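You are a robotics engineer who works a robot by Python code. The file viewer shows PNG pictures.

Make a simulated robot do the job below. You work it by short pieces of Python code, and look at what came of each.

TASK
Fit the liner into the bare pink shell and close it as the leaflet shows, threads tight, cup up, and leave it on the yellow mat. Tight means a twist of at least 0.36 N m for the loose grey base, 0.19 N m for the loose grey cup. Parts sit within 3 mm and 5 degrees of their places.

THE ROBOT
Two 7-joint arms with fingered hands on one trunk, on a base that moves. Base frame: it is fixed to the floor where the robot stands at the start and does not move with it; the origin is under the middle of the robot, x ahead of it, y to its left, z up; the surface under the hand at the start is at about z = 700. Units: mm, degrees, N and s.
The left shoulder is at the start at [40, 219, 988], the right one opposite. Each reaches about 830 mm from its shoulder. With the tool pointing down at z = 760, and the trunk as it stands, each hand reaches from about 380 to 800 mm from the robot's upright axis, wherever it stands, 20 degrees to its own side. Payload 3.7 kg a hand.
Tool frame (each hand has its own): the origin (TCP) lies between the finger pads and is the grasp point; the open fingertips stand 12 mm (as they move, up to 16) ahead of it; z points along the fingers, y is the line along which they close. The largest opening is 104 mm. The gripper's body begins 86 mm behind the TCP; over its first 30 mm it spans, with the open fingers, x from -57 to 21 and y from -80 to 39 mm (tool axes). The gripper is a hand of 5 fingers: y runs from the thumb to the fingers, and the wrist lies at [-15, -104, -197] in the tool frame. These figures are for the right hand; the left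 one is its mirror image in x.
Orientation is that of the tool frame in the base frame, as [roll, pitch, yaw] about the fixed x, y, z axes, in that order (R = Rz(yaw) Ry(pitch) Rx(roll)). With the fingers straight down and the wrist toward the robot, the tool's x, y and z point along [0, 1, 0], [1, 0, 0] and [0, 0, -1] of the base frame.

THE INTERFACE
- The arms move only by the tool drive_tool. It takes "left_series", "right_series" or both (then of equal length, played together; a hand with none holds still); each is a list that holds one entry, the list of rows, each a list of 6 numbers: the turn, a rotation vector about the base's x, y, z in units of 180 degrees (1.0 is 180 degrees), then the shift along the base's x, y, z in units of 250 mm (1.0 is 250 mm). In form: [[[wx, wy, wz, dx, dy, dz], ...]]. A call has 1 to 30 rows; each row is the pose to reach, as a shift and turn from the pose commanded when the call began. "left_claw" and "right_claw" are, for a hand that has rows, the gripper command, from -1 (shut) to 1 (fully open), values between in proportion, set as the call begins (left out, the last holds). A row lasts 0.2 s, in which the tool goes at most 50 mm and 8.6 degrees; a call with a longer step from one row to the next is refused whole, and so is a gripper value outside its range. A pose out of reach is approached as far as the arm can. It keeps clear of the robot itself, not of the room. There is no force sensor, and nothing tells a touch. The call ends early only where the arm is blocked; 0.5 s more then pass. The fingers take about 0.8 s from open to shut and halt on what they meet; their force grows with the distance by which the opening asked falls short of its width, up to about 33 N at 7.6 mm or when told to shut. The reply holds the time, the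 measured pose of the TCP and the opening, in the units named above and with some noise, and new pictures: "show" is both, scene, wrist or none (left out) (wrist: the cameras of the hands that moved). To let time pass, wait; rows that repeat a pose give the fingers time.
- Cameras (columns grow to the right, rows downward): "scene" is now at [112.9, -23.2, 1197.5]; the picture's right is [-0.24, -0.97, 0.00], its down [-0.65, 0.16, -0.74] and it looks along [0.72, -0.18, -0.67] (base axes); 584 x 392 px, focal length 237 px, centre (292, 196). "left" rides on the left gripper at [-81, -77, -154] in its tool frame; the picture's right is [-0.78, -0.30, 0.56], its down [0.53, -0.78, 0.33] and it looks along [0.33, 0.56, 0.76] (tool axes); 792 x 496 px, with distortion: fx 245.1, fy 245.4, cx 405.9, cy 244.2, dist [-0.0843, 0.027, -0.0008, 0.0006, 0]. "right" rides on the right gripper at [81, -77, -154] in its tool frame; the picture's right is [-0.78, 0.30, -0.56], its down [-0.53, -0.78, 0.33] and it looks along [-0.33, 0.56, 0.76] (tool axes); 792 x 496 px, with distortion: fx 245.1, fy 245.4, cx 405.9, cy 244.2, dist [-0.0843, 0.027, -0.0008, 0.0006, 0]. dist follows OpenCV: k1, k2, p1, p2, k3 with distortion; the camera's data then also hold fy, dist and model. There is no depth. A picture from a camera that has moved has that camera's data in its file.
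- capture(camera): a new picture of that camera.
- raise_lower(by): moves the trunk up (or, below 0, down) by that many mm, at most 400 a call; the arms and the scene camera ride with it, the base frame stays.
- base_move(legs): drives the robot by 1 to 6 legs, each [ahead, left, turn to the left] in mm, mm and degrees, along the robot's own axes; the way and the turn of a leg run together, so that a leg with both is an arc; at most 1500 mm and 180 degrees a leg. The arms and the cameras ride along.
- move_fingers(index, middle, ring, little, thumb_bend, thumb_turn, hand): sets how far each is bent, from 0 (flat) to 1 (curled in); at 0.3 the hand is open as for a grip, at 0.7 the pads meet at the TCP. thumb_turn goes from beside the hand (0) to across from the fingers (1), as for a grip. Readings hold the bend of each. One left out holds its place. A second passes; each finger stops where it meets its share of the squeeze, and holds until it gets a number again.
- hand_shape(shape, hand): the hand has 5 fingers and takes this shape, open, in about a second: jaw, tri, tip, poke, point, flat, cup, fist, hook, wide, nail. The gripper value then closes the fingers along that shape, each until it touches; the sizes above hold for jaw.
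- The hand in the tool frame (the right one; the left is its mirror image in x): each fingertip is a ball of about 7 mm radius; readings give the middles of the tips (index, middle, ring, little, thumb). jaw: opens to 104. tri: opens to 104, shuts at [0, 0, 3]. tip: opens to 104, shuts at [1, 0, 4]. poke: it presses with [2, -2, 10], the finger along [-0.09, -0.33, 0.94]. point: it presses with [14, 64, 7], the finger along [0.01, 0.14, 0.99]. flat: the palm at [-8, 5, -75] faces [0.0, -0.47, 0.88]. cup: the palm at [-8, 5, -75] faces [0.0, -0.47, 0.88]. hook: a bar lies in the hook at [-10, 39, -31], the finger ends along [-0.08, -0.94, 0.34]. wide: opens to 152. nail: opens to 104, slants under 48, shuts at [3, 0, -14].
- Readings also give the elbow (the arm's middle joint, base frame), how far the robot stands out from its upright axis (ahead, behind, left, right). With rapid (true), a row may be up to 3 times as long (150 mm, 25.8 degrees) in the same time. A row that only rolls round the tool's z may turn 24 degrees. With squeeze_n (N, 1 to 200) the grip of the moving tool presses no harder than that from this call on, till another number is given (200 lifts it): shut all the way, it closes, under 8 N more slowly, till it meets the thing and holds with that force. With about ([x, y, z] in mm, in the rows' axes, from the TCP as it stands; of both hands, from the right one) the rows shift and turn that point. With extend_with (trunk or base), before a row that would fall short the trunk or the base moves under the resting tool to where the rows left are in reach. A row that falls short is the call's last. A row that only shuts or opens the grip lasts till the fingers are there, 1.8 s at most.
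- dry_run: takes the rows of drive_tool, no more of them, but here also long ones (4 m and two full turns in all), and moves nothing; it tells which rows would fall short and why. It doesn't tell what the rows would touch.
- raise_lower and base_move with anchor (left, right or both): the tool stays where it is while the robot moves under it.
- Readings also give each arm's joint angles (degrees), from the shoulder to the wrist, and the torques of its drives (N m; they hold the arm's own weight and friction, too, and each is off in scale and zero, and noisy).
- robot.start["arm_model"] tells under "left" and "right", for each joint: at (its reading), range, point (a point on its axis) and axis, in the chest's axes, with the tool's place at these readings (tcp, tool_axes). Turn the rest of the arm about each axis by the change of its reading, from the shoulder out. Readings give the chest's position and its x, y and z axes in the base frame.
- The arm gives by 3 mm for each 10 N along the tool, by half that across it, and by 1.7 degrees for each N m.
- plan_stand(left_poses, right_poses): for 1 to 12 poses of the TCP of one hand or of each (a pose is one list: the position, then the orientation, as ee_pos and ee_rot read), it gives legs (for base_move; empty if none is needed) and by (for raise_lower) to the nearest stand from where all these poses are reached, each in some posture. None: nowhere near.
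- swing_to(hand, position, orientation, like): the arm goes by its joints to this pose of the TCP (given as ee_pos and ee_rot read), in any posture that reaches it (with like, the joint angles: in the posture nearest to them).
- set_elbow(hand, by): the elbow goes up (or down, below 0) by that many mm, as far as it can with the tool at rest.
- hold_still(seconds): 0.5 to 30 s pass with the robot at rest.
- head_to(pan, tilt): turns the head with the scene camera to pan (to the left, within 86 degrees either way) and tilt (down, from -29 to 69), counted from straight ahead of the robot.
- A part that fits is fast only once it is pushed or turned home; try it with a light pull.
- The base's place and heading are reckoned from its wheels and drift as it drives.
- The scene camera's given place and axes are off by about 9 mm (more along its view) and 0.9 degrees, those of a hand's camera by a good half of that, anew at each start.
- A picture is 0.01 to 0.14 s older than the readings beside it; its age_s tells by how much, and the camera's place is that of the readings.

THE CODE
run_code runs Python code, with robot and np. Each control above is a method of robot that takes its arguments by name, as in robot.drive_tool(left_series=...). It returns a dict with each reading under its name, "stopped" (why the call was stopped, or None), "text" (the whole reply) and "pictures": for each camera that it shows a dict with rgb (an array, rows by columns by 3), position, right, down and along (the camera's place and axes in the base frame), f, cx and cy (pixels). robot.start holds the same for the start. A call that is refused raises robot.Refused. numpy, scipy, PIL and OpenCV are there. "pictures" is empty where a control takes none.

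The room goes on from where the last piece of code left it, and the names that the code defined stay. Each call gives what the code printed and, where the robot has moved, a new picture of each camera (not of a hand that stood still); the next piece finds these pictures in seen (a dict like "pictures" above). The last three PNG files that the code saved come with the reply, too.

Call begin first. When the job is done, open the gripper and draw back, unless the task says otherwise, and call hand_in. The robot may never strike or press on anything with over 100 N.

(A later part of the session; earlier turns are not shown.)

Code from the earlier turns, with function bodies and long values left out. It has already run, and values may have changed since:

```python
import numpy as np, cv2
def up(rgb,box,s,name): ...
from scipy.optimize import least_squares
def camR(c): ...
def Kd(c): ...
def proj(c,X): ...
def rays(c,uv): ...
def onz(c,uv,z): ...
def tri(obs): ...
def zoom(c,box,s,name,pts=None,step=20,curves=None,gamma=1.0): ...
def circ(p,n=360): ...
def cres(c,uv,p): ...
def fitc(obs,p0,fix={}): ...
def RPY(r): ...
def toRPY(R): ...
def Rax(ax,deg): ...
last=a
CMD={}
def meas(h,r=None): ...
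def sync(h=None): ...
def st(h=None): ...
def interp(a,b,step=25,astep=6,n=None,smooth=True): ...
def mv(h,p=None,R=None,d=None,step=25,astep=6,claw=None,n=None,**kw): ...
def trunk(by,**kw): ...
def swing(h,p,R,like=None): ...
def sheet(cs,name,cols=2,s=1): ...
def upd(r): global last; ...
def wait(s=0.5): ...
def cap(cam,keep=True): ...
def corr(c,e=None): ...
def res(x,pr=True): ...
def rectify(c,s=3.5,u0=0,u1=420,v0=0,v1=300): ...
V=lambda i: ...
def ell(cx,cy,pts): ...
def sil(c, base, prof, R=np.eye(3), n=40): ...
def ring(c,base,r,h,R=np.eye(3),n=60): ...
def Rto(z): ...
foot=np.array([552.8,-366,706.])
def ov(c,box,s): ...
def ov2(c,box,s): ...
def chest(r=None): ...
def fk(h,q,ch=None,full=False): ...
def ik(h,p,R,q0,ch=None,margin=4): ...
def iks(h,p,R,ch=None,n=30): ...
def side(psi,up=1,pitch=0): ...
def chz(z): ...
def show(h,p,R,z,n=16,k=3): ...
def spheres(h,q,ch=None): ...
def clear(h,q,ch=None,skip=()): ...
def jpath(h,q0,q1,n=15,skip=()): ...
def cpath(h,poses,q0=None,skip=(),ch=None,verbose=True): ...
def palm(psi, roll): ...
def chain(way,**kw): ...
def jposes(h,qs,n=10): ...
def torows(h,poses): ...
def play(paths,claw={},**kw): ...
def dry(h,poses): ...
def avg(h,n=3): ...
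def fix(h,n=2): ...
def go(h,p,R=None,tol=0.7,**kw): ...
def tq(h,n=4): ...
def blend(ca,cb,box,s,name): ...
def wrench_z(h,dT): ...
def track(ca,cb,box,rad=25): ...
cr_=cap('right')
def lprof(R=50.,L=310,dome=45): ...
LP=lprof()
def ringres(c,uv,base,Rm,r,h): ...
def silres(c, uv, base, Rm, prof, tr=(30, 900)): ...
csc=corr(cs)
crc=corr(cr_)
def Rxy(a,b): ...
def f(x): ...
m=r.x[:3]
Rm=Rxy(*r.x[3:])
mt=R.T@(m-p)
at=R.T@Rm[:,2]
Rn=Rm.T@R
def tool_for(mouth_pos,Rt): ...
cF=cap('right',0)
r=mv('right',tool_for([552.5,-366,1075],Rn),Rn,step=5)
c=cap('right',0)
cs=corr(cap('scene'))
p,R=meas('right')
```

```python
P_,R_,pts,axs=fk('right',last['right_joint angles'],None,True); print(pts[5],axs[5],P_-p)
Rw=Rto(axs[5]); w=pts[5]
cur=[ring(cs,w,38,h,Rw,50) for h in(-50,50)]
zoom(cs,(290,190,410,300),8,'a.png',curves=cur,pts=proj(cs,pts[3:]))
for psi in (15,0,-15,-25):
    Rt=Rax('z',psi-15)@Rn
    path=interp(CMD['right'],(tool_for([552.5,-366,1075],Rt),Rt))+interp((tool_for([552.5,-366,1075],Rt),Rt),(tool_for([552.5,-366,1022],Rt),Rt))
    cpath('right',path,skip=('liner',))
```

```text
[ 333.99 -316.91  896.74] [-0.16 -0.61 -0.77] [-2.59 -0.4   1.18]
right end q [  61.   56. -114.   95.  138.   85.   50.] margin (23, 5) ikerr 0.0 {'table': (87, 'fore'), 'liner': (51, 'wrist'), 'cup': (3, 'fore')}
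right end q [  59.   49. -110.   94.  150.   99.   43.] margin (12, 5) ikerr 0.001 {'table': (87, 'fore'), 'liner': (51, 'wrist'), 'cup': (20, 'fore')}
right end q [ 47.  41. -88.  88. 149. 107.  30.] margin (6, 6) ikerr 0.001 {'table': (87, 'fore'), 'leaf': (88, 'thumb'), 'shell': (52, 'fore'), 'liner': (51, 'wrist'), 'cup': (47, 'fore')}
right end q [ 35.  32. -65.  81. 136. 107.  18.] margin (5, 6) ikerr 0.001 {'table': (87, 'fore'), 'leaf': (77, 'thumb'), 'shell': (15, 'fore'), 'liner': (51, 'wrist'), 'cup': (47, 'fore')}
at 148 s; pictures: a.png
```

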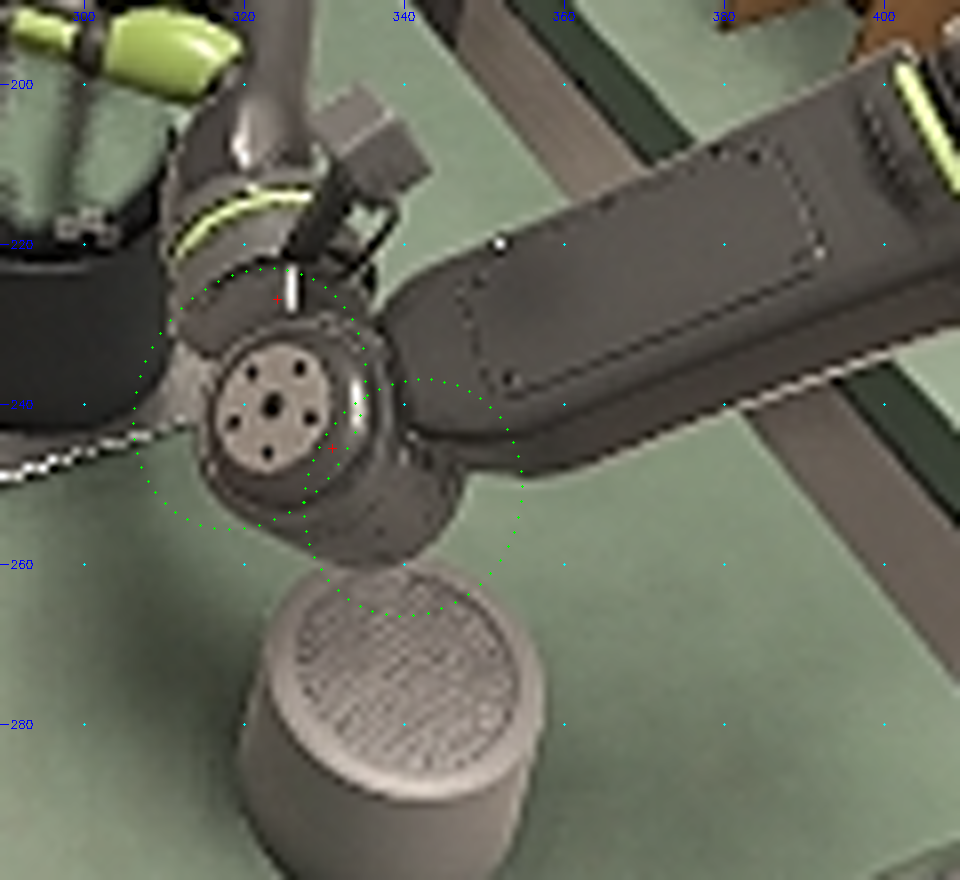

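```python
Rt=Rax('z',-10)@Rn
mv('right',tool_for([552.5,-367,1075],Rt),Rt,astep=3)
mv('right',tool_for([552.5,-367,1032],Rt),Rt,step=4); st('right')
def watch(n,dt=1.5,box=(192,165,265,245)):
    c0=cap('right',0)
    for i in range(n):
        wait(dt); c=cap('right',0); print(last['time'],track(c0,c,box),track(c0,c,(368,350,400,392))[:2],last['right_width'],last['right_bend'],np.array(last['right_fingertips'])[:,1])
    return c
watch(5)
print('full squeeze'); mv('right',claw=-1,n=3,squeeze_n=200); c=watch(8)
print(track(cr_,c,(192,165,265,245)))
```

```text
right pos [ 548.7 -367.   893.1] rpy [  -1.   -82.9 -174.1] w 103.4 err [-0.93  2.48  1.9 ] [ 0.2   0.05 -0.1 ] 
   q [59.4, 53.0, -109.4, 97.6, 146.0, 94.2, 42.7] tq [13.51, 5.97, 4.9, 1.38, -1.11, 1.62, 0.0] bend [0.31, 0.33, 0.34, 0.31, 0.34, 0.98] elbow [212.8, -459.8, 1043.8]
153.9 [-0.    0.01  1.  ] [-0.01  0.01] 103.4 [0.31, 0.33, 0.34, 0.31, 0.34, 0.98] [ 56.2  53.5  55.   57.3 -56.9]
155.4 [-0.68  2.82  0.99] [0.16 0.51] 103.4 [0.31, 0.33, 0.34, 0.31, 0.34, 0.98] [ 55.6  54.4  55.   57.3 -57.1]
156.9 [-0.49  2.3   0.99] [0.12 0.14] 103.9 [0.31, 0.33, 0.33, 0.31, 0.34, 0.98] [ 55.6  54.4  54.9  57.3 -57.1]
158.4 [-0.49  2.3   0.99] [0.11 0.14] 103.9 [0.31, 0.33, 0.33, 0.31, 0.34, 0.98] [ 55.6  54.4  54.9  57.3 -57.1]
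159.9 [-0.21  2.67  0.98] [-0.68  0.15] 103.8 [0.31, 0.34, 0.34, 0.31, 0.34, 0.98] [ 55.6  54.4  54.   57.3 -57.3]
full squeeze
162.1 [ 0.1  -0.25  1.  ] [-0.02 -0.1 ] 97.3 [0.32, 0.34, 0.33, 0.31, 0.34, 0.98] [ 55.9  54.4  54.9  57.8 -56.4]
163.6 [ 0.1  -0.24  1.  ] [-0.02 -0.1 ] 97.3 [0.32, 0.34, 0.33, 0.31, 0.34, 0.98] [ 55.9  54.4  54.9  57.8 -56.4]
165.1 [ 0.1  -0.24  1.  ] [-0.02 -0.1 ] 97.3 [0.32, 0.34, 0.33, 0.31, 0.34, 0.98] [ 55.9  54.4  54.9  57.8 -56.4]
166.6 [ 0.5  -1.57  1.  ] [-1.04 -0.38] 97.5 [0.32, 0.34, 0.33, 0.31, 0.34, 0.98] [ 56.2  54.8  54.4  57.8 -56.5]
168.1 [ 0.7  -1.35  1.  ] [-0.77 -0.49] 97.1 [0.32, 0.33, 0.33, 0.31, 0.34, 0.98] [ 55.2  53.9  55.   57.8 -56.5]
169.6 [-0.19  1.43  1.  ] [ 0.64 -0.01] 97.1 [0.32, 0.33, 0.33, 0.31, 0.34, 0.98] [ 55.2  53.9  55.   57.8 -57. ]
171.1 [0.02 1.07 1.  ] [ 0.52 -0.14] 97.1 [0.32, 0.33, 0.33, 0.31, 0.34, 0.98] [ 55.2  53.9  55.   57.8 -57. ]
172.6 [ 0.34 -0.29  1.  ] [-0.21 -0.57] 97.1 [0.32, 0.33, 0.33, 0.31, 0.34, 0.98] [ 55.2  53.9  55.   57.8 -56. ]
[3.64 5.35 0.97]
at 173 s; pictures: scene, right
```

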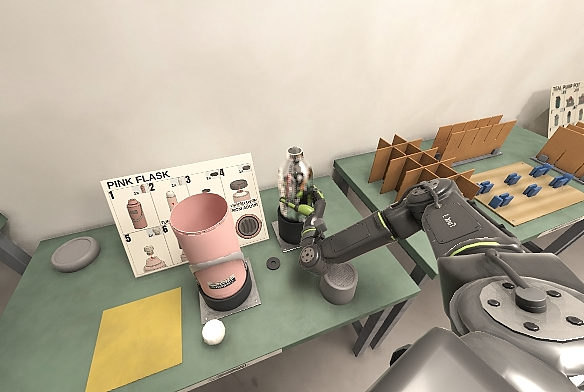

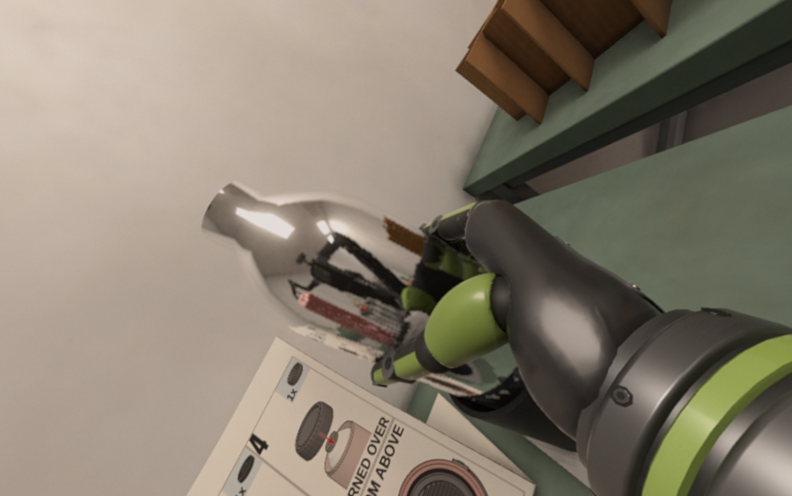

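```python
mv('right',d=(0,0,-4),n=3)
c0=cap('right',0); Tb=tq('right',3); print(Tb)
for F in (16,10,7,5,4,3,2):
    mv('right',claw=-1,n=8,squeeze_n=F); c=cap('right',0); T=tq('right',2)
    print(F,track(c0,c,(196,170,265,245)),last['right_width'],last['right_bend'],'dFz',round(wrench_z('right',(T-Tb))[1],1),T[4:6])
```

```text
[14.02  5.68  4.54  1.09 -1.18  1.49  0.05]
16 [ 0.15 -0.39  1.  ] 103.2 [0.32, 0.34, 0.34, 0.34, 0.34, 0.97] dFz -0.3 [-1.2   1.48]
10 [1.58 3.37 0.98] 96.6 [0.32, 0.33, 0.34, 0.28, 0.34, 0.98] dFz -0.3 [-1.1   1.52]
7 [2.04 3.54 0.98] 98.1 [0.33, 0.33, 0.33, 0.28, 0.31, 0.98] dFz -0.4 [-1.11  1.52]
5 [5.19 0.97 0.98] 100.4 [0.32, 0.33, 0.33, 0.28, 0.3, 0.98] dFz -0.6 [-1.09  1.5 ]
4 [4.71 2.34 0.98] 101.7 [0.31, 0.33, 0.33, 0.28, 0.3, 0.98] dFz -0.5 [-1.09  1.57]
3 [5.12 3.09 0.98] 95.3 [0.31, 0.33, 0.33, 0.28, 0.34, 0.98] dFz -1.1 [-1.09  1.54]
2 [7.88 7.42 0.98] 93.2 [0.32, 0.34, 0.34, 0.28, 0.35, 0.98] dFz -2.1 [-0.94  1.3 ]
at 194 s; pictures: scene, right
```

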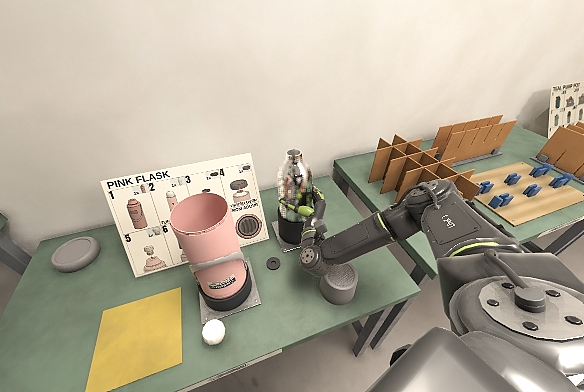

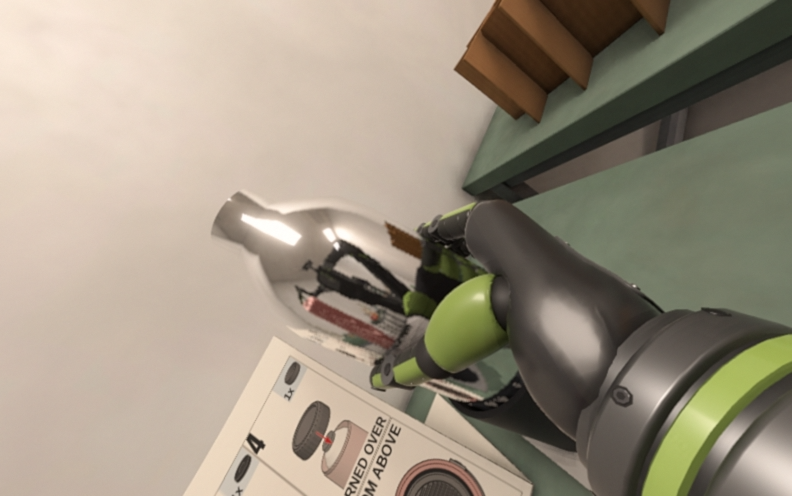

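```python
mv('right',d=(0,0,-1.5),n=2)
mv('right',claw=0.5,n=5,squeeze_n=200); mv('right',claw=1,n=3)
Rg=side(5,1); go('right',(549,-366,888),Rg,step=4,astep=2); wait(1)
cs=corr(cap('scene')); crc=corr(cap('right'))
zoom(cs,(250,130,350,260),8,'a.png',step=10)
zoom(crc,(150,110,560,450),3,'b.png')
```

```text
at 205 s; pictures: scene, right, a.png, b.png
```

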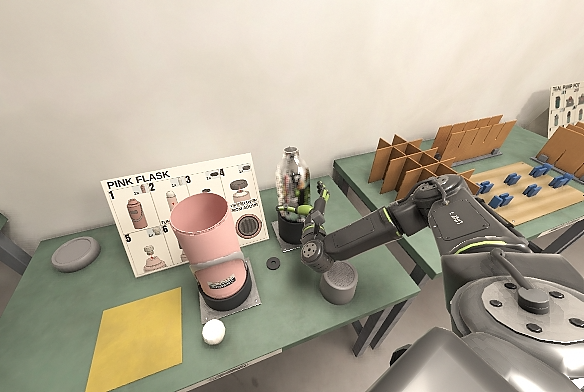

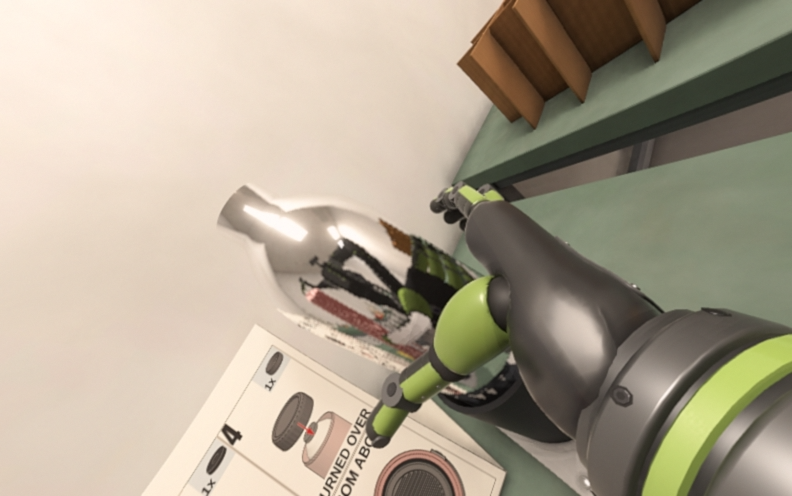

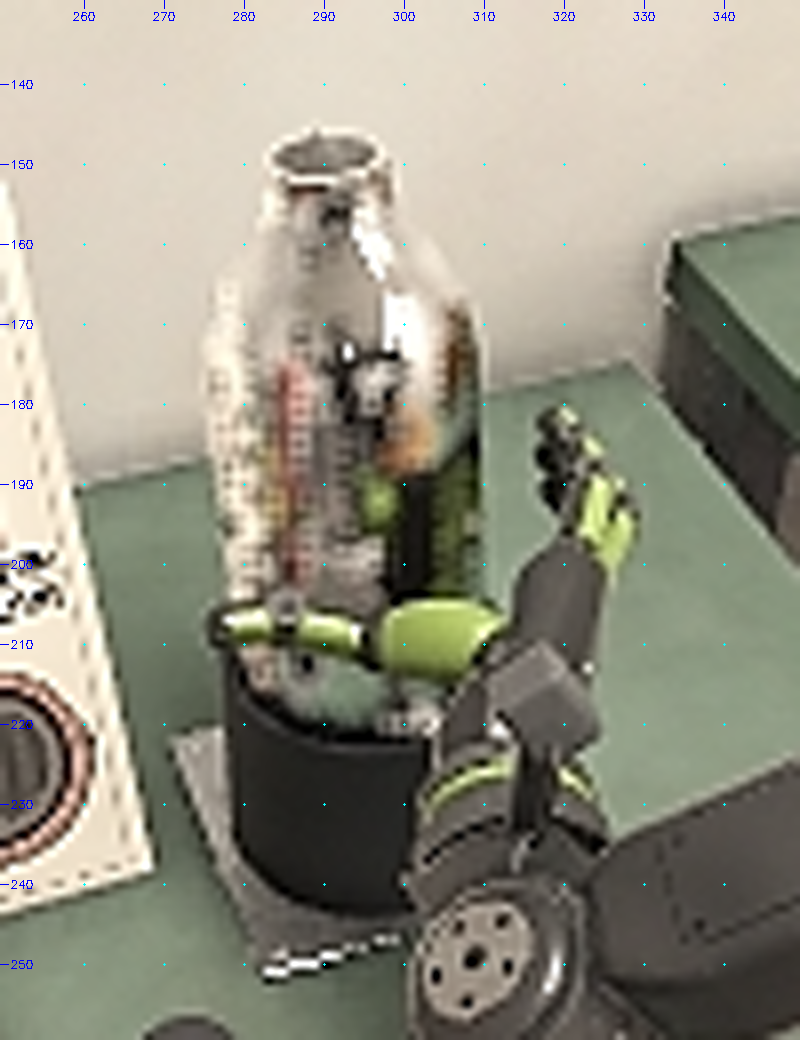

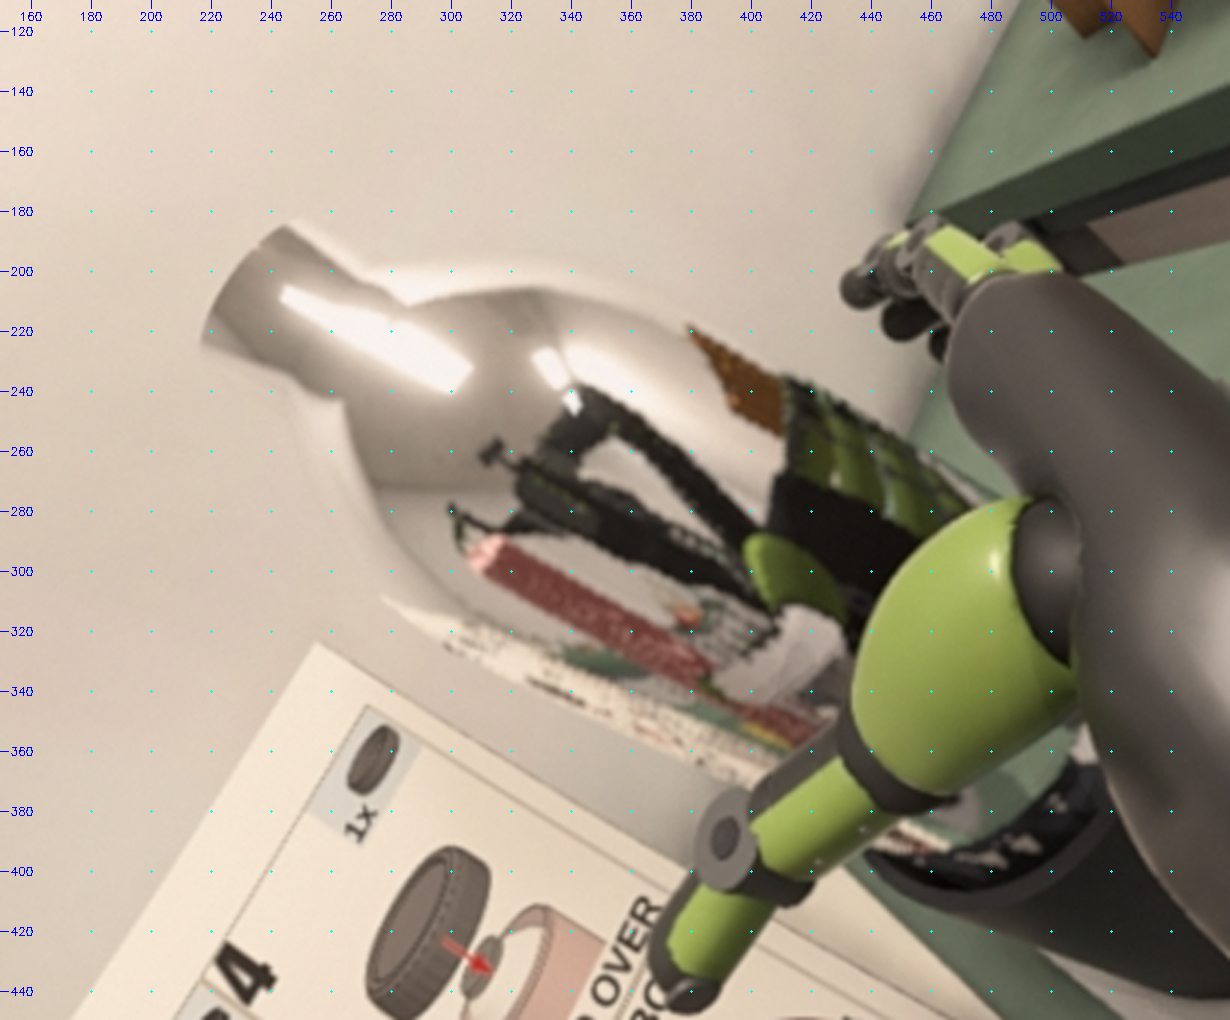

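```python
m=onz(cs,(290,148.8),1021.8)[0]; print(m)
def f(x):
    m=np.r_[x,1021.8]; Rm=Rto(m-foot)
    return np.r_[(proj(cs,m)[0]-[290,148.8])*2,silres(crc,[(217,224),(221,212),(230,198),(244,184.5),(300,325),(360,357),(420,237),(460,266)],m,Rm,LP)]
r=least_squares(f,m[:2],loss='soft_l1',jac='3-point'); print(r.x,r.fun)
m=np.r_[r.x,1021.8]; Rm=Rto(m-foot); ax=Rm[:,2]
G=foot+ax*((870-706)/ax[2]); Rg=Rm@side(5,1); print(G,ax)
cpath('right',interp(CMD['right'],(G,Rg)),skip=('liner',))
go('right',G+Rg[:,2]*3,Rg,step=4,astep=2)
mv('right',claw=0.6,n=3)
r=upd(robot.move_fingers(hand='right',index=0.6,middle=0.6,ring=0.6,little=0.6,thumb_bend=0.6)); wait(1)
print(last['right_width'],last['right_bend'],last['right_fingertips'])
cA=cap('right',0)
mv('right',d=(0,0,8),n=4)
c=watch(10,box=(170,130,260,230)); print(track(cA,c,(170,130,260,230)))
```

```text
[ 587.05 -370.22 1021.8 ]
[ 585.37 -367.98] [-0.66  0.98 -1.02 -0.79 -0.66 -0.38  0.88  3.62  3.1   0.48]
[ 569.71 -367.03  870.  ] [ 0.1  -0.01  0.99]
right end q [  62.   53. -108.   98.  157.   85.   33.] margin (7, 5) ikerr 0.0 {'leaf': (89, 'thumb'), 'liner': (36, 'wrist'), 'cup': (42, 'fore')}
100.6 [0.37, 0.39, 0.4, 0.4, 0.36, 0.95] [[5.9, 51.4, 2.1], [-13.0, 47.7, 5.2], [-31.1, 46.7, 1.0], [-49.6, 46.1, -12.4], [4.9, -64.8, -0.3]]
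217.1 [-0.04  0.14  1.  ] [ 0.02 -0.01] 100.6 [0.37, 0.38, 0.4, 0.4, 0.36, 0.96] [ 51.4  47.7  46.7  46.7 -64.2]
218.6 [-0.03  0.12  1.  ] [ 0.01 -0.01] 100.6 [0.37, 0.38, 0.4, 0.4, 0.36, 0.96] [ 51.4  47.7  46.7  46.7 -64.2]
220.1 [-0.03  0.12  1.  ] [ 0.02 -0.01] 100.6 [0.37, 0.38, 0.4, 0.4, 0.36, 0.96] [ 51.4  47.7  46.7  46.7 -64.2]
221.6 [-0.03  0.12  1.  ] [ 0.01 -0.01] 100.6 [0.37, 0.38, 0.4, 0.4, 0.36, 0.96] [ 51.4  47.7  46.7  46.7 -64.2]
223.1 [-0.04  0.12  1.  ] [ 0.02 -0.  ] 100.6 [0.37, 0.38, 0.4, 0.4, 0.36, 0.96] [ 51.4  47.7  46.7  46.7 -64.2]
224.6 [-0.04  0.11  1.  ] [ 0.01 -0.01] 100.6 [0.37, 0.38, 0.4, 0.4, 0.36, 0.96] [ 51.4  47.7  46.7  46.7 -64.2]
226.1 [-0.03  0.11  1.  ] [ 0.01 -0.01] 100.6 [0.37, 0.38, 0.4, 0.4, 0.36, 0.96] [ 51.4  47.7  46.7  46.7 -64.2]
227.6 [-0.04  0.11  1.  ] [ 0.02 -0.01] 100.6 [0.37, 0.38, 0.4, 0.4, 0.36, 0.96] [ 51.4  47.7  46.7  46.7 -64.2]
229.1 [-0.04  0.11  1.  ] [ 0.02 -0.  ] 100.6 [0.37, 0.38, 0.4, 0.4, 0.36, 0.96] [ 51.4  47.7  46.7  46.7 -64.2]
230.6 [-0.04  0.11  1.  ] [ 0.02 -0.01] 100.6 [0.37, 0.38, 0.4, 0.4, 0.36, 0.96] [ 51.4  47.7  46.7  46.7 -64.2]
[0.62 0.4  0.99]
at 231 s; pictures: scene, right
```

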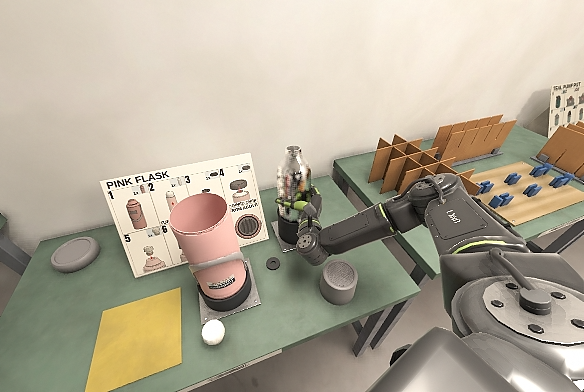

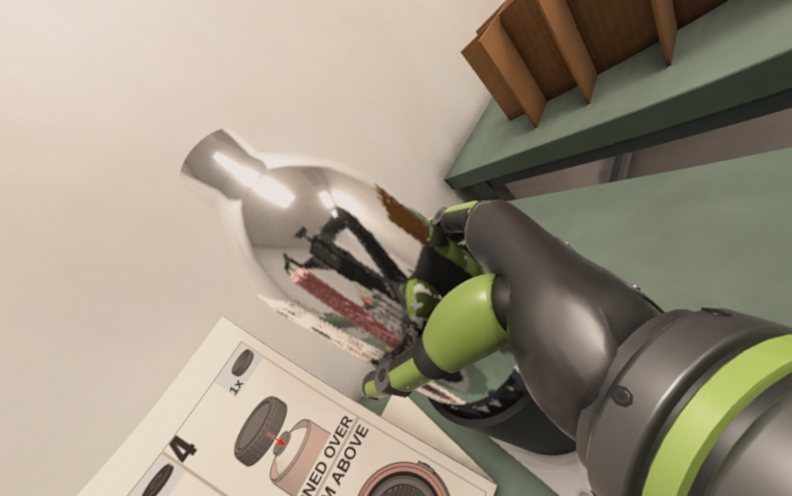

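```python
st('right'); box=(175,125,265,225)
cA=cap('right',0); p0,R0_=CMD['right']
cs=corr(cap('scene')); m=onz(cs,(293,149),1030)[0]; print(m)
Rg2=Rto([0.03,0,1])@side(5,1)
tgt=(np.array([556,-373,915.]),Rg2)
tgt2=(np.array([556,-373,1005.]),Rax('z',10)@Rg2)
cpath('right',interp(CMD['right'],tgt)+interp(tgt,tgt2),skip=('liner',))
mv('right',tgt[0],tgt[1],step=4,astep=1); c=cap('right',0); print(track(cA,c,box)); st('right')
mv('right',tgt2[0],tgt2[1],step=6); c=cap('right',0); print(track(cA,c,box)); st('right')
c=watch(3,box=box)
blend(cA,c,(150,110,620,470),1.7,'a.png')
```

```text
right pos [ 570.  -372.4  871.9] rpy [173.1 -83.8  11.6] w 100.6 err [-2.69 -5.63 -5.8 ] [-1.63  0.18 -0.22] 
   q [61.7, 54.1, -107.0, 98.3, 155.7, 85.9, 30.8] tq [15.81, 0.1, 6.38, 3.78, -1.84, 0.06, 0.59] bend [0.37, 0.38, 0.4, 0.4, 0.36, 0.96] elbow [214.8, -463.3, 1054.6]
[ 569.05 -369.26 1030.  ]
right end q [  74.   72. -104.  117.  155.   73.   23.] margin (9, 5) ikerr 0.001 {'liner': (40, 'wrist'), 'cup': (61, 'fore')}
[  2.35 -11.55   0.74]
right pos [ 556.  -375.5  912.3] rpy [156.8 -88.2  27.9] w 100.7 err [ 0.  -2.5 -2.7] [-0.85 -0.13 -0.29] 
   q [63.7, 58.5, -106.9, 105.0, 152.9, 89.0, 31.2] tq [13.28, 3.45, 4.96, 3.19, -1.37, 0.61, 0.26] bend [0.37, 0.38, 0.4, 0.42, 0.36, 0.95] elbow [199.2, -479.9, 1068.3]
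[  3.88 -12.99   0.76]
right pos [ 555.4 -375.5 1004.4] rpy [-177.   -88.    11.7] w 100.5 err [-0.6 -2.5 -0.6] [-0.12  0.26 -0.3 ] 
   q [74.6, 72.2, -104.5, 117.8, 155.5, 73.2, 22.7] tq [12.42, 4.02, 6.14, 1.01, -1.32, 1.0, 0.02] bend [0.37, 0.39, 0.41, 0.43, 0.36, 0.95] elbow [147.7, -513.5, 1118.2]
238.8 [-0.    0.03  1.  ] [-0.  0.] 100.5 [0.37, 0.39, 0.41, 0.43, 0.36, 0.95] [ 50.7  46.6  45.3  42.3 -65.2]
240.3 [-0.01  0.03  1.  ] [-0.    0.01] 100.5 [0.37, 0.39, 0.41, 0.43, 0.36, 0.95] [ 50.7  46.6  45.3  42.3 -65.2]
241.8 [-0.    0.03  1.  ] [-0.  0.] 100.5 [0.37, 0.39, 0.41, 0.43, 0.36, 0.95] [ 50.7  46.6  45.3  42.3 -65.2]
at 242 s; pictures: scene, right, a.png
```

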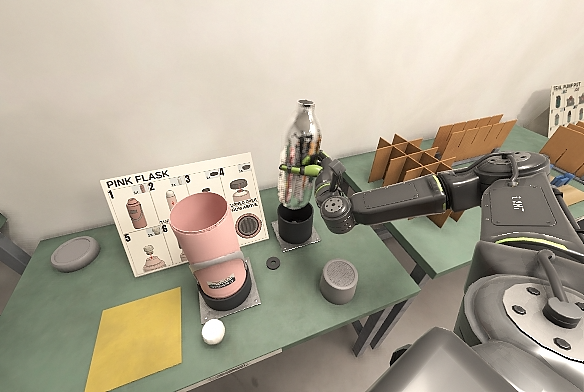

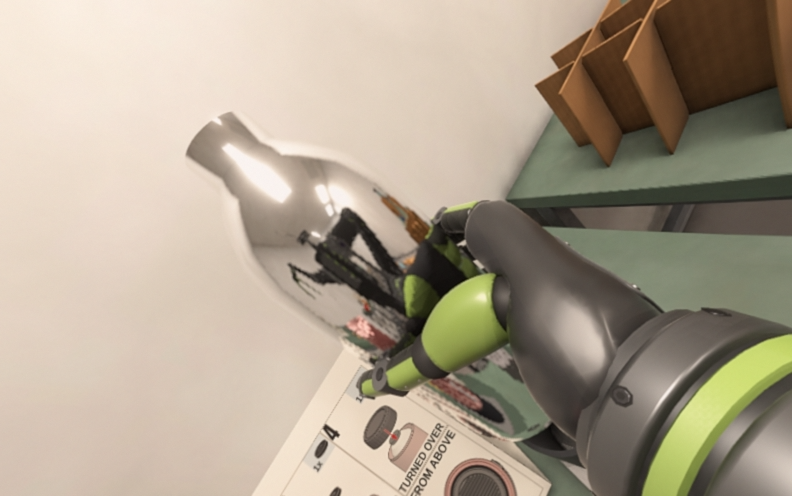

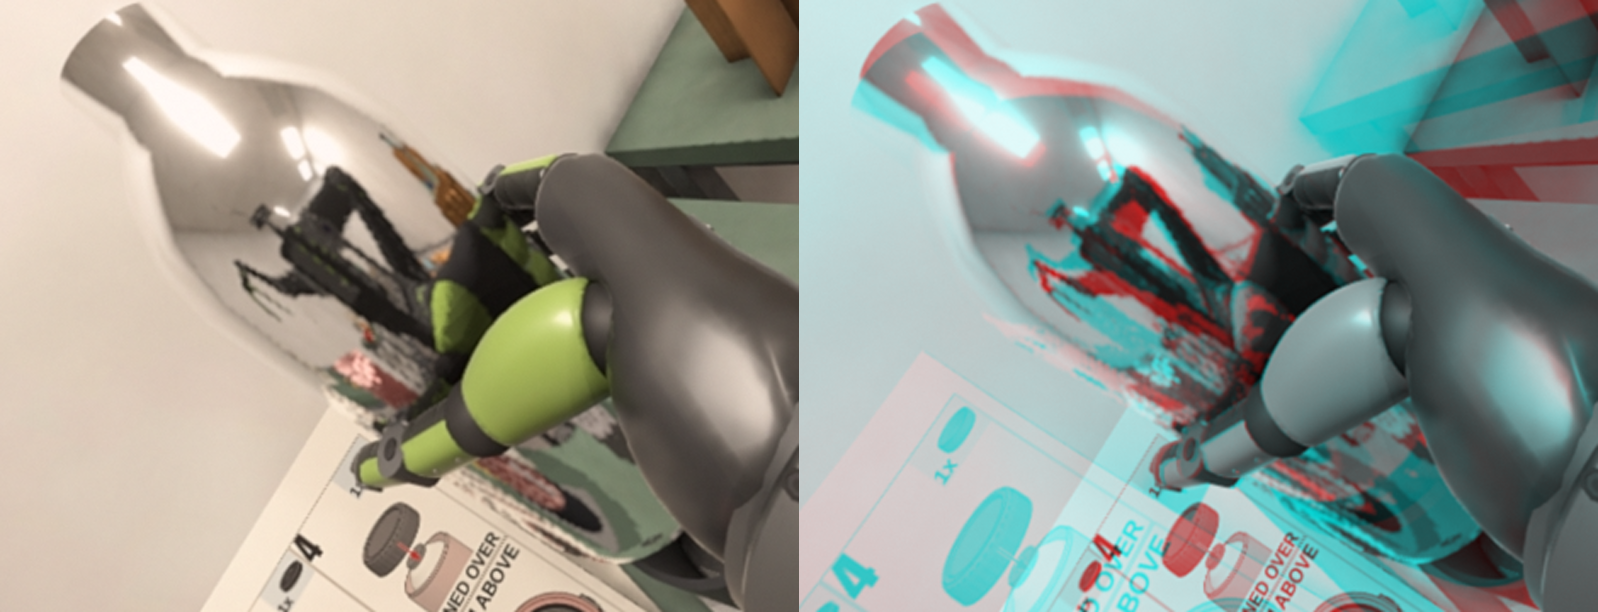

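```python
cs=corr(cap('scene')); crc=corr(cap('right')); print(last['right_fingertips'])
zoom(cs,(250,85,360,245),7,'a.png',step=10)
zoom(crc,(160,90,600,470),3,'b.png')
```

```text
[[5.0, 50.7, 3.6], [-13.1, 46.6, 4.7], [-31.0, 45.3, 2.1], [-52.4, 42.3, -12.5], [5.7, -65.2, -0.4]]
at 242 s; pictures: a.png, b.png
```

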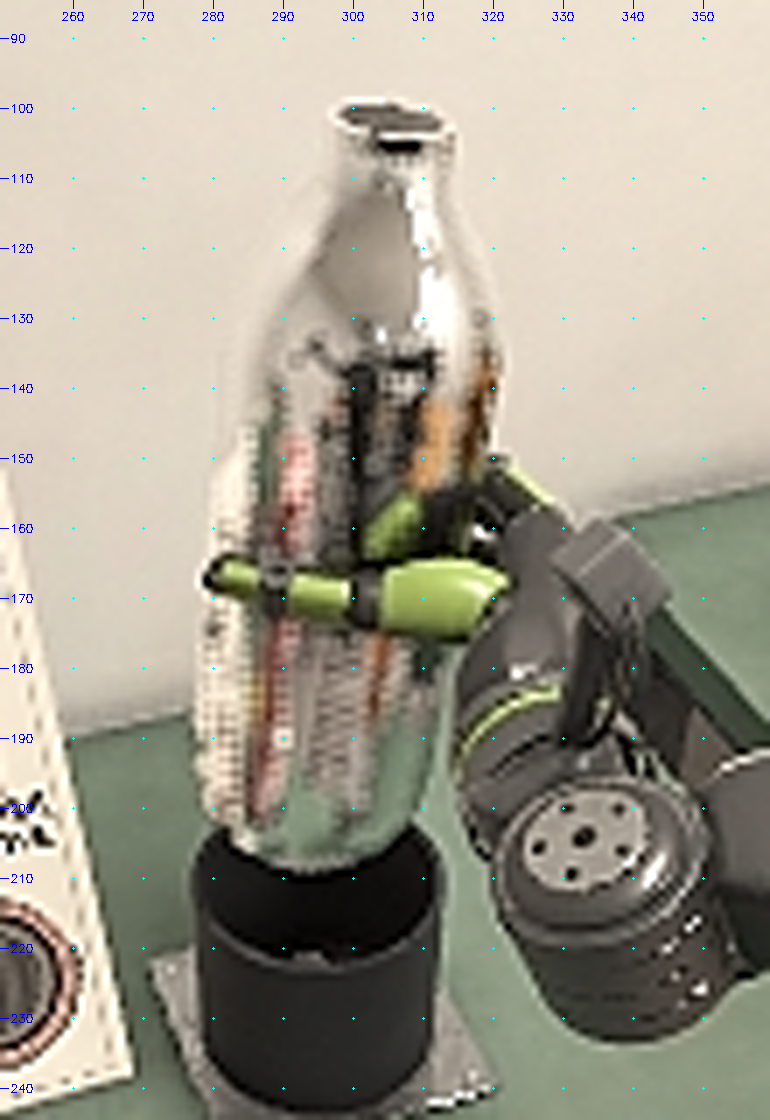

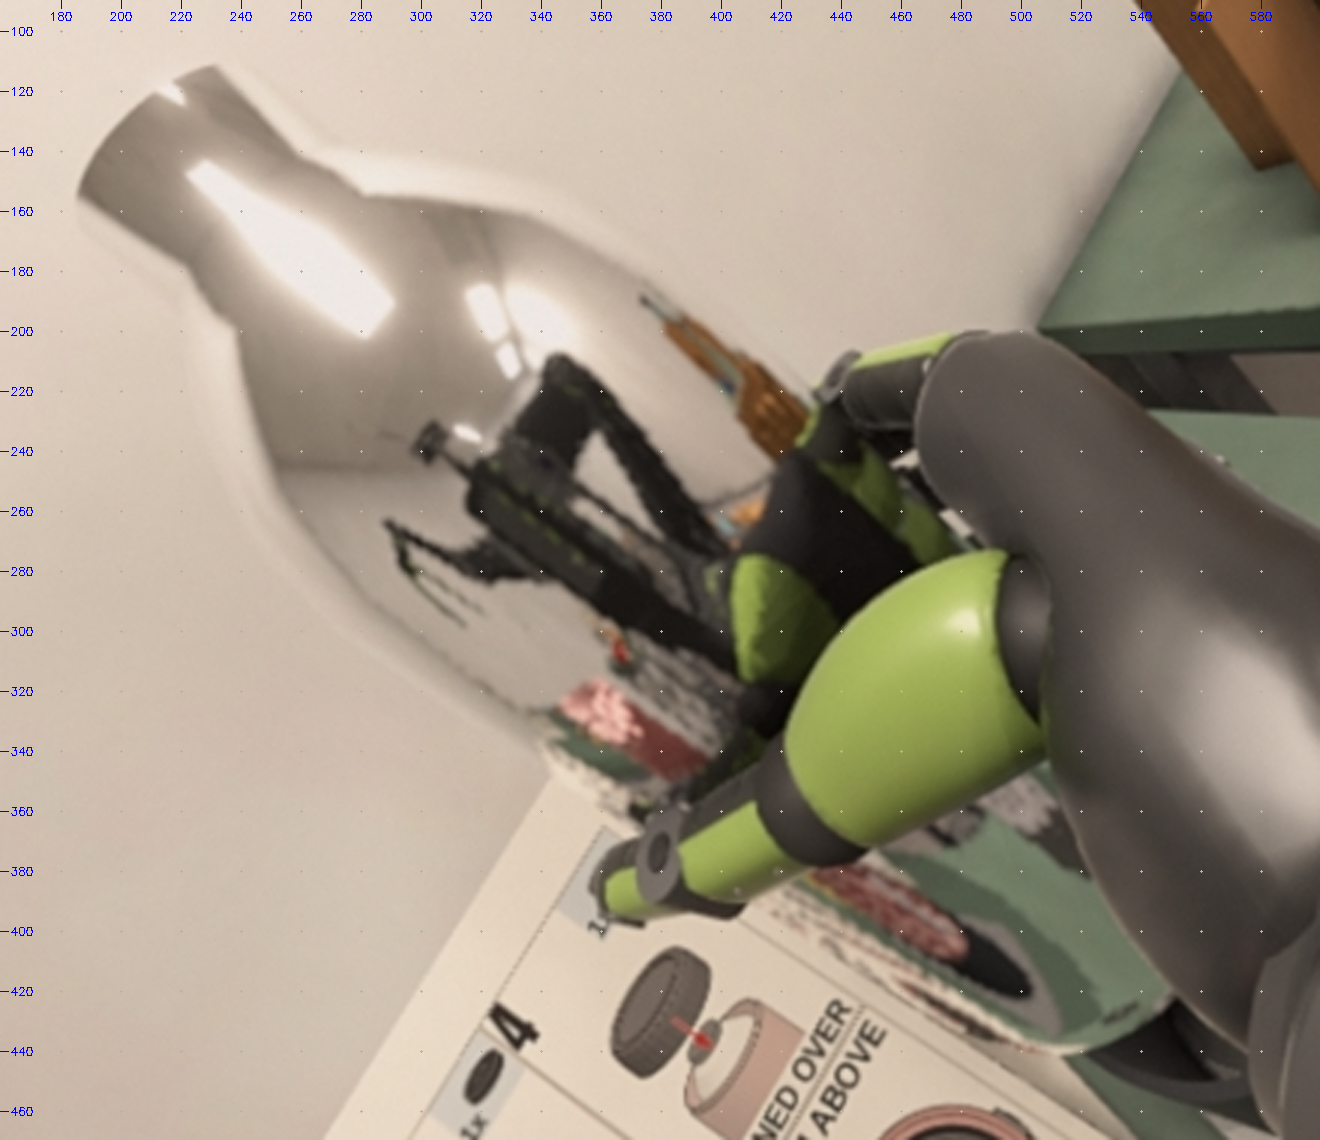

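```python
p,R=meas('right')
def fitrev(obs,prof,x0,extra=None,R00=np.eye(3),pr=True):
    def f(x):
        Rm=R00@Rxy(x[3],x[4]); out=[silres(c,uv,x[:3],Rm,prof)*w for c,uv,w in obs]
        if extra: out.append(extra(x[:3],Rm))
        return np.concatenate(out)
    def jac(x):
        return np.stack([(f(x+d)-f(x-d))/(2*np.abs(d).sum()) for d in np.diag([.3,.3,.3,.002,.002])],1)
    r=least_squares(f,np.array(x0,float),jac=jac,x_scale=[1,1,1,.01,.01],loss='soft_l1',max_nfev=30)
    if pr: print('res',np.round(r.fun,1))
    return r.x[:3],R00@Rxy(*r.x[3:])
obs=[(crc,[(185.5,154),(195,135),(212,120),(231,111),(235,252),(280,307),(340,347),(425,399),(470,427),(500,440),(520,441),(545,430),(430,219),(380,185)],1),
     (cs,[(277,190),(278,200),(284,207),(293,209.3),(304,206),(311,195),(321,140),(279.5,152)],0.5)]
m,Rm=fitrev(obs,LP,np.r_[p+R@[150,10,0],0,-0.1],extra=lambda m,Rm:(proj(cs,m)[0]-[305.4,101.6])*2)
mt=R.T@(m-p); at=R.T@Rm[:,2]; print(m,Rm[:,2],'in tool',mt,at,'axis at x=0',mt-at*mt[0]/at[0])
zoom(cs,(250,85,360,245),7,'a.png',step=10,curves=[sil(cs,m,LP,Rm),ring(cs,m,23,0,Rm,30)])
zoom(crc,(160,90,600,470),3,'b.png',curves=[sil(crc,m,LP,Rm),ring(crc,m,23,0,Rm,30)])
```

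```text
res [-0.7 -0.3 -0.3 -0.   0.7  0.4  0.4 -0.5 -0.2 -0.5 -0.1  0.1  1.8 -4.8  0.6  1.2  1.3  0.3  0.   0.9  1.5  0.7 -1.4  2.2]
[ 550.27 -389.35 1154.95] [ 0.02 -0.13  0.99] in tool [150.24  11.31 -13.49] [ 0.99  0.13 -0.04] axis at x=0 [ 0.   -8.57 -6.97]
at 242 s; pictures: a.png, b.png
```

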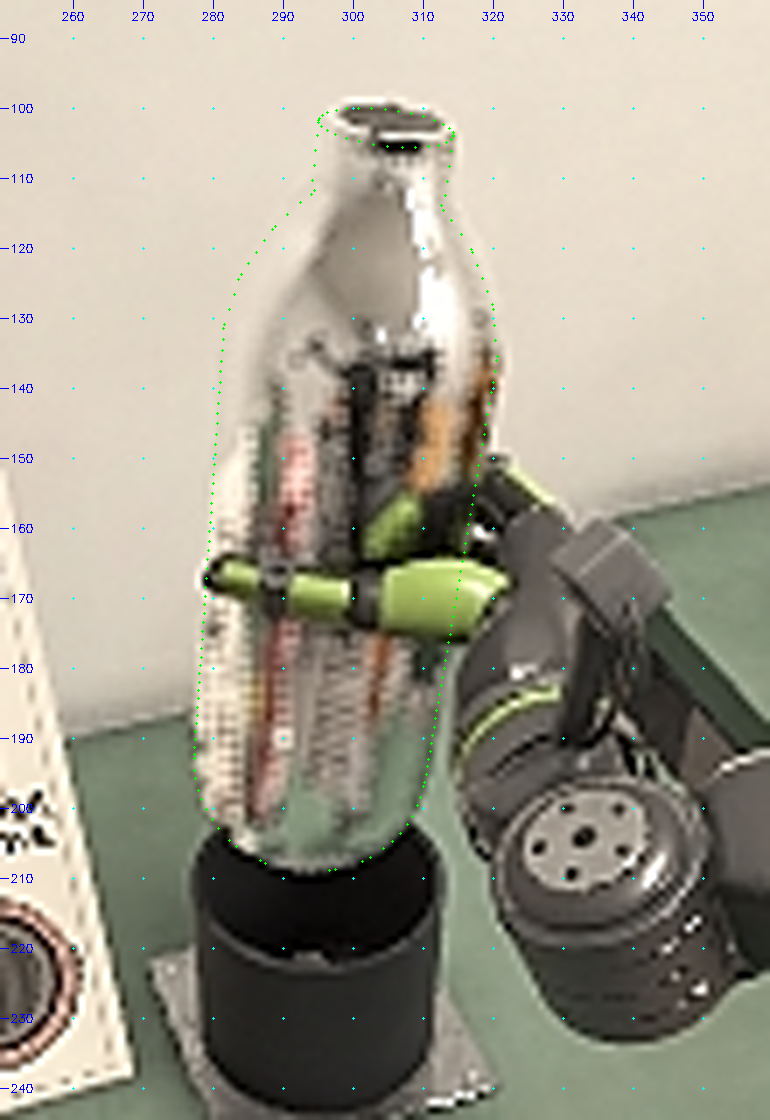

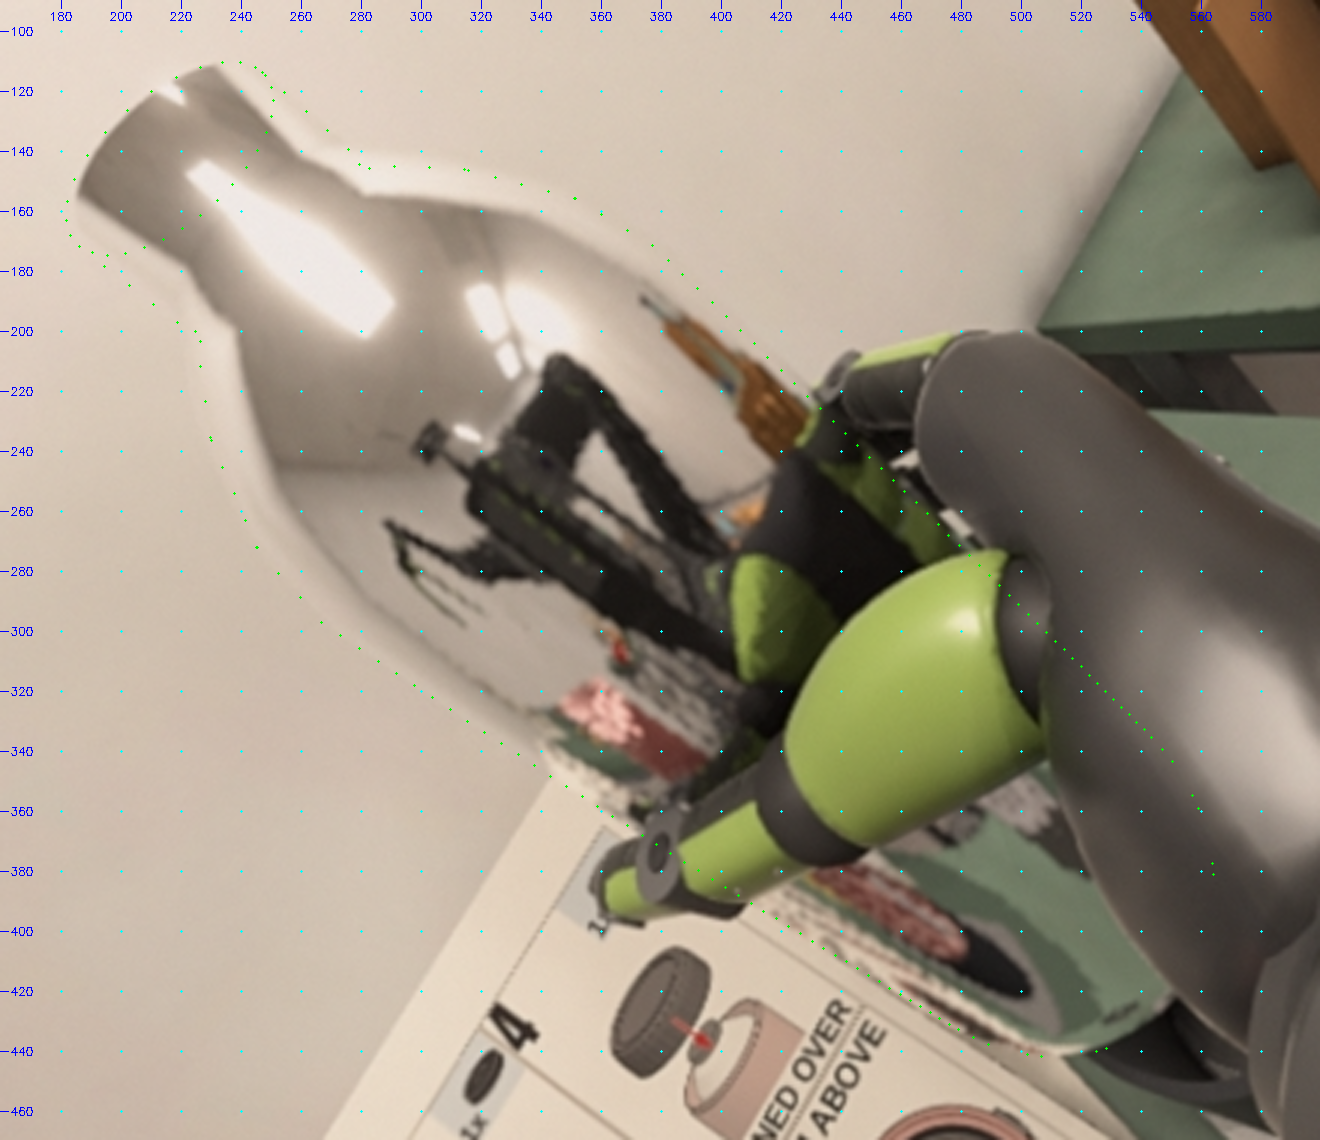

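```python
box=(180,105,270,205); cA=cap('right',0)
way=[CMD['right'],((555,-380,1035),palm(17,30)),((555,-385,1065),palm(20,60)),((552,-385,1090),palm(22,90)),((550,-385,1120),palm(25,120)),((545,-380,1160),palm(30,150)),((540,-370,1200),palm(35,175))]
cpath('right',chain(way),skip=('liner',)); print(dry('right',[(np.array(p,float),R) for p,R in way[1:]]))
for p_,R_ in way[1:4]:
    mv('right',p_,R_,step=10,astep=3.5); c=cap('right',0); t=track(cA,c,box); print(t,last['right_width'],last['right_fingertips'])
    if np.abs(t[:2]).max()>8: break
st('right')
blend(cA,c,(150,90,620,470),1.7,'a.png')
```

```text
right end q [ 111.   72. -110.   66.    8.   79.    6.] margin (13, 5) ikerr 0.0 {'liner': (41, 'wrist')}
every row is in reach
[ 3.77 -5.77  0.54] 100.5 [[5.0, 50.7, 3.6], [-13.1, 46.6, 4.7], [-31.0, 45.3, 2.1], [-52.4, 42.3, -12.5], [6.5, -64.5, 0.3]]
[-0.13 -1.22  0.44] 100.6 [[5.0, 50.7, 3.6], [-12.8, 46.2, 5.3], [-31.5, 43.9, 1.9], [-54.1, 39.6, -11.7], [7.7, -64.7, -0.5]]
[ 14.95 -16.32   0.4 ] 100.6 [[5.0, 50.7, 3.6], [-12.8, 46.2, 5.3], [-31.5, 43.9, 1.9], [-54.0, 39.0, -11.7], [7.7, -64.7, -0.5]]
right pos [ 551.8 -385.7 1090. ] rpy [ 89.8  -0.2 112.1] w 100.6 err [-0.2 -0.7  0. ] [ 0.26 -0.11  0.1 ] 
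   q [81.7, 77.6, -112.2, 92.8, 81.7, 67.6, 5.2] tq [11.12, 2.06, 6.51, -0.08, 0.11, 2.02, 0.04] bend [0.37, 0.39, 0.41, 0.44, 0.36, 0.93] elbow [127.0, -524.8, 1134.0]
at 250 s; pictures: scene, right, a.png
```

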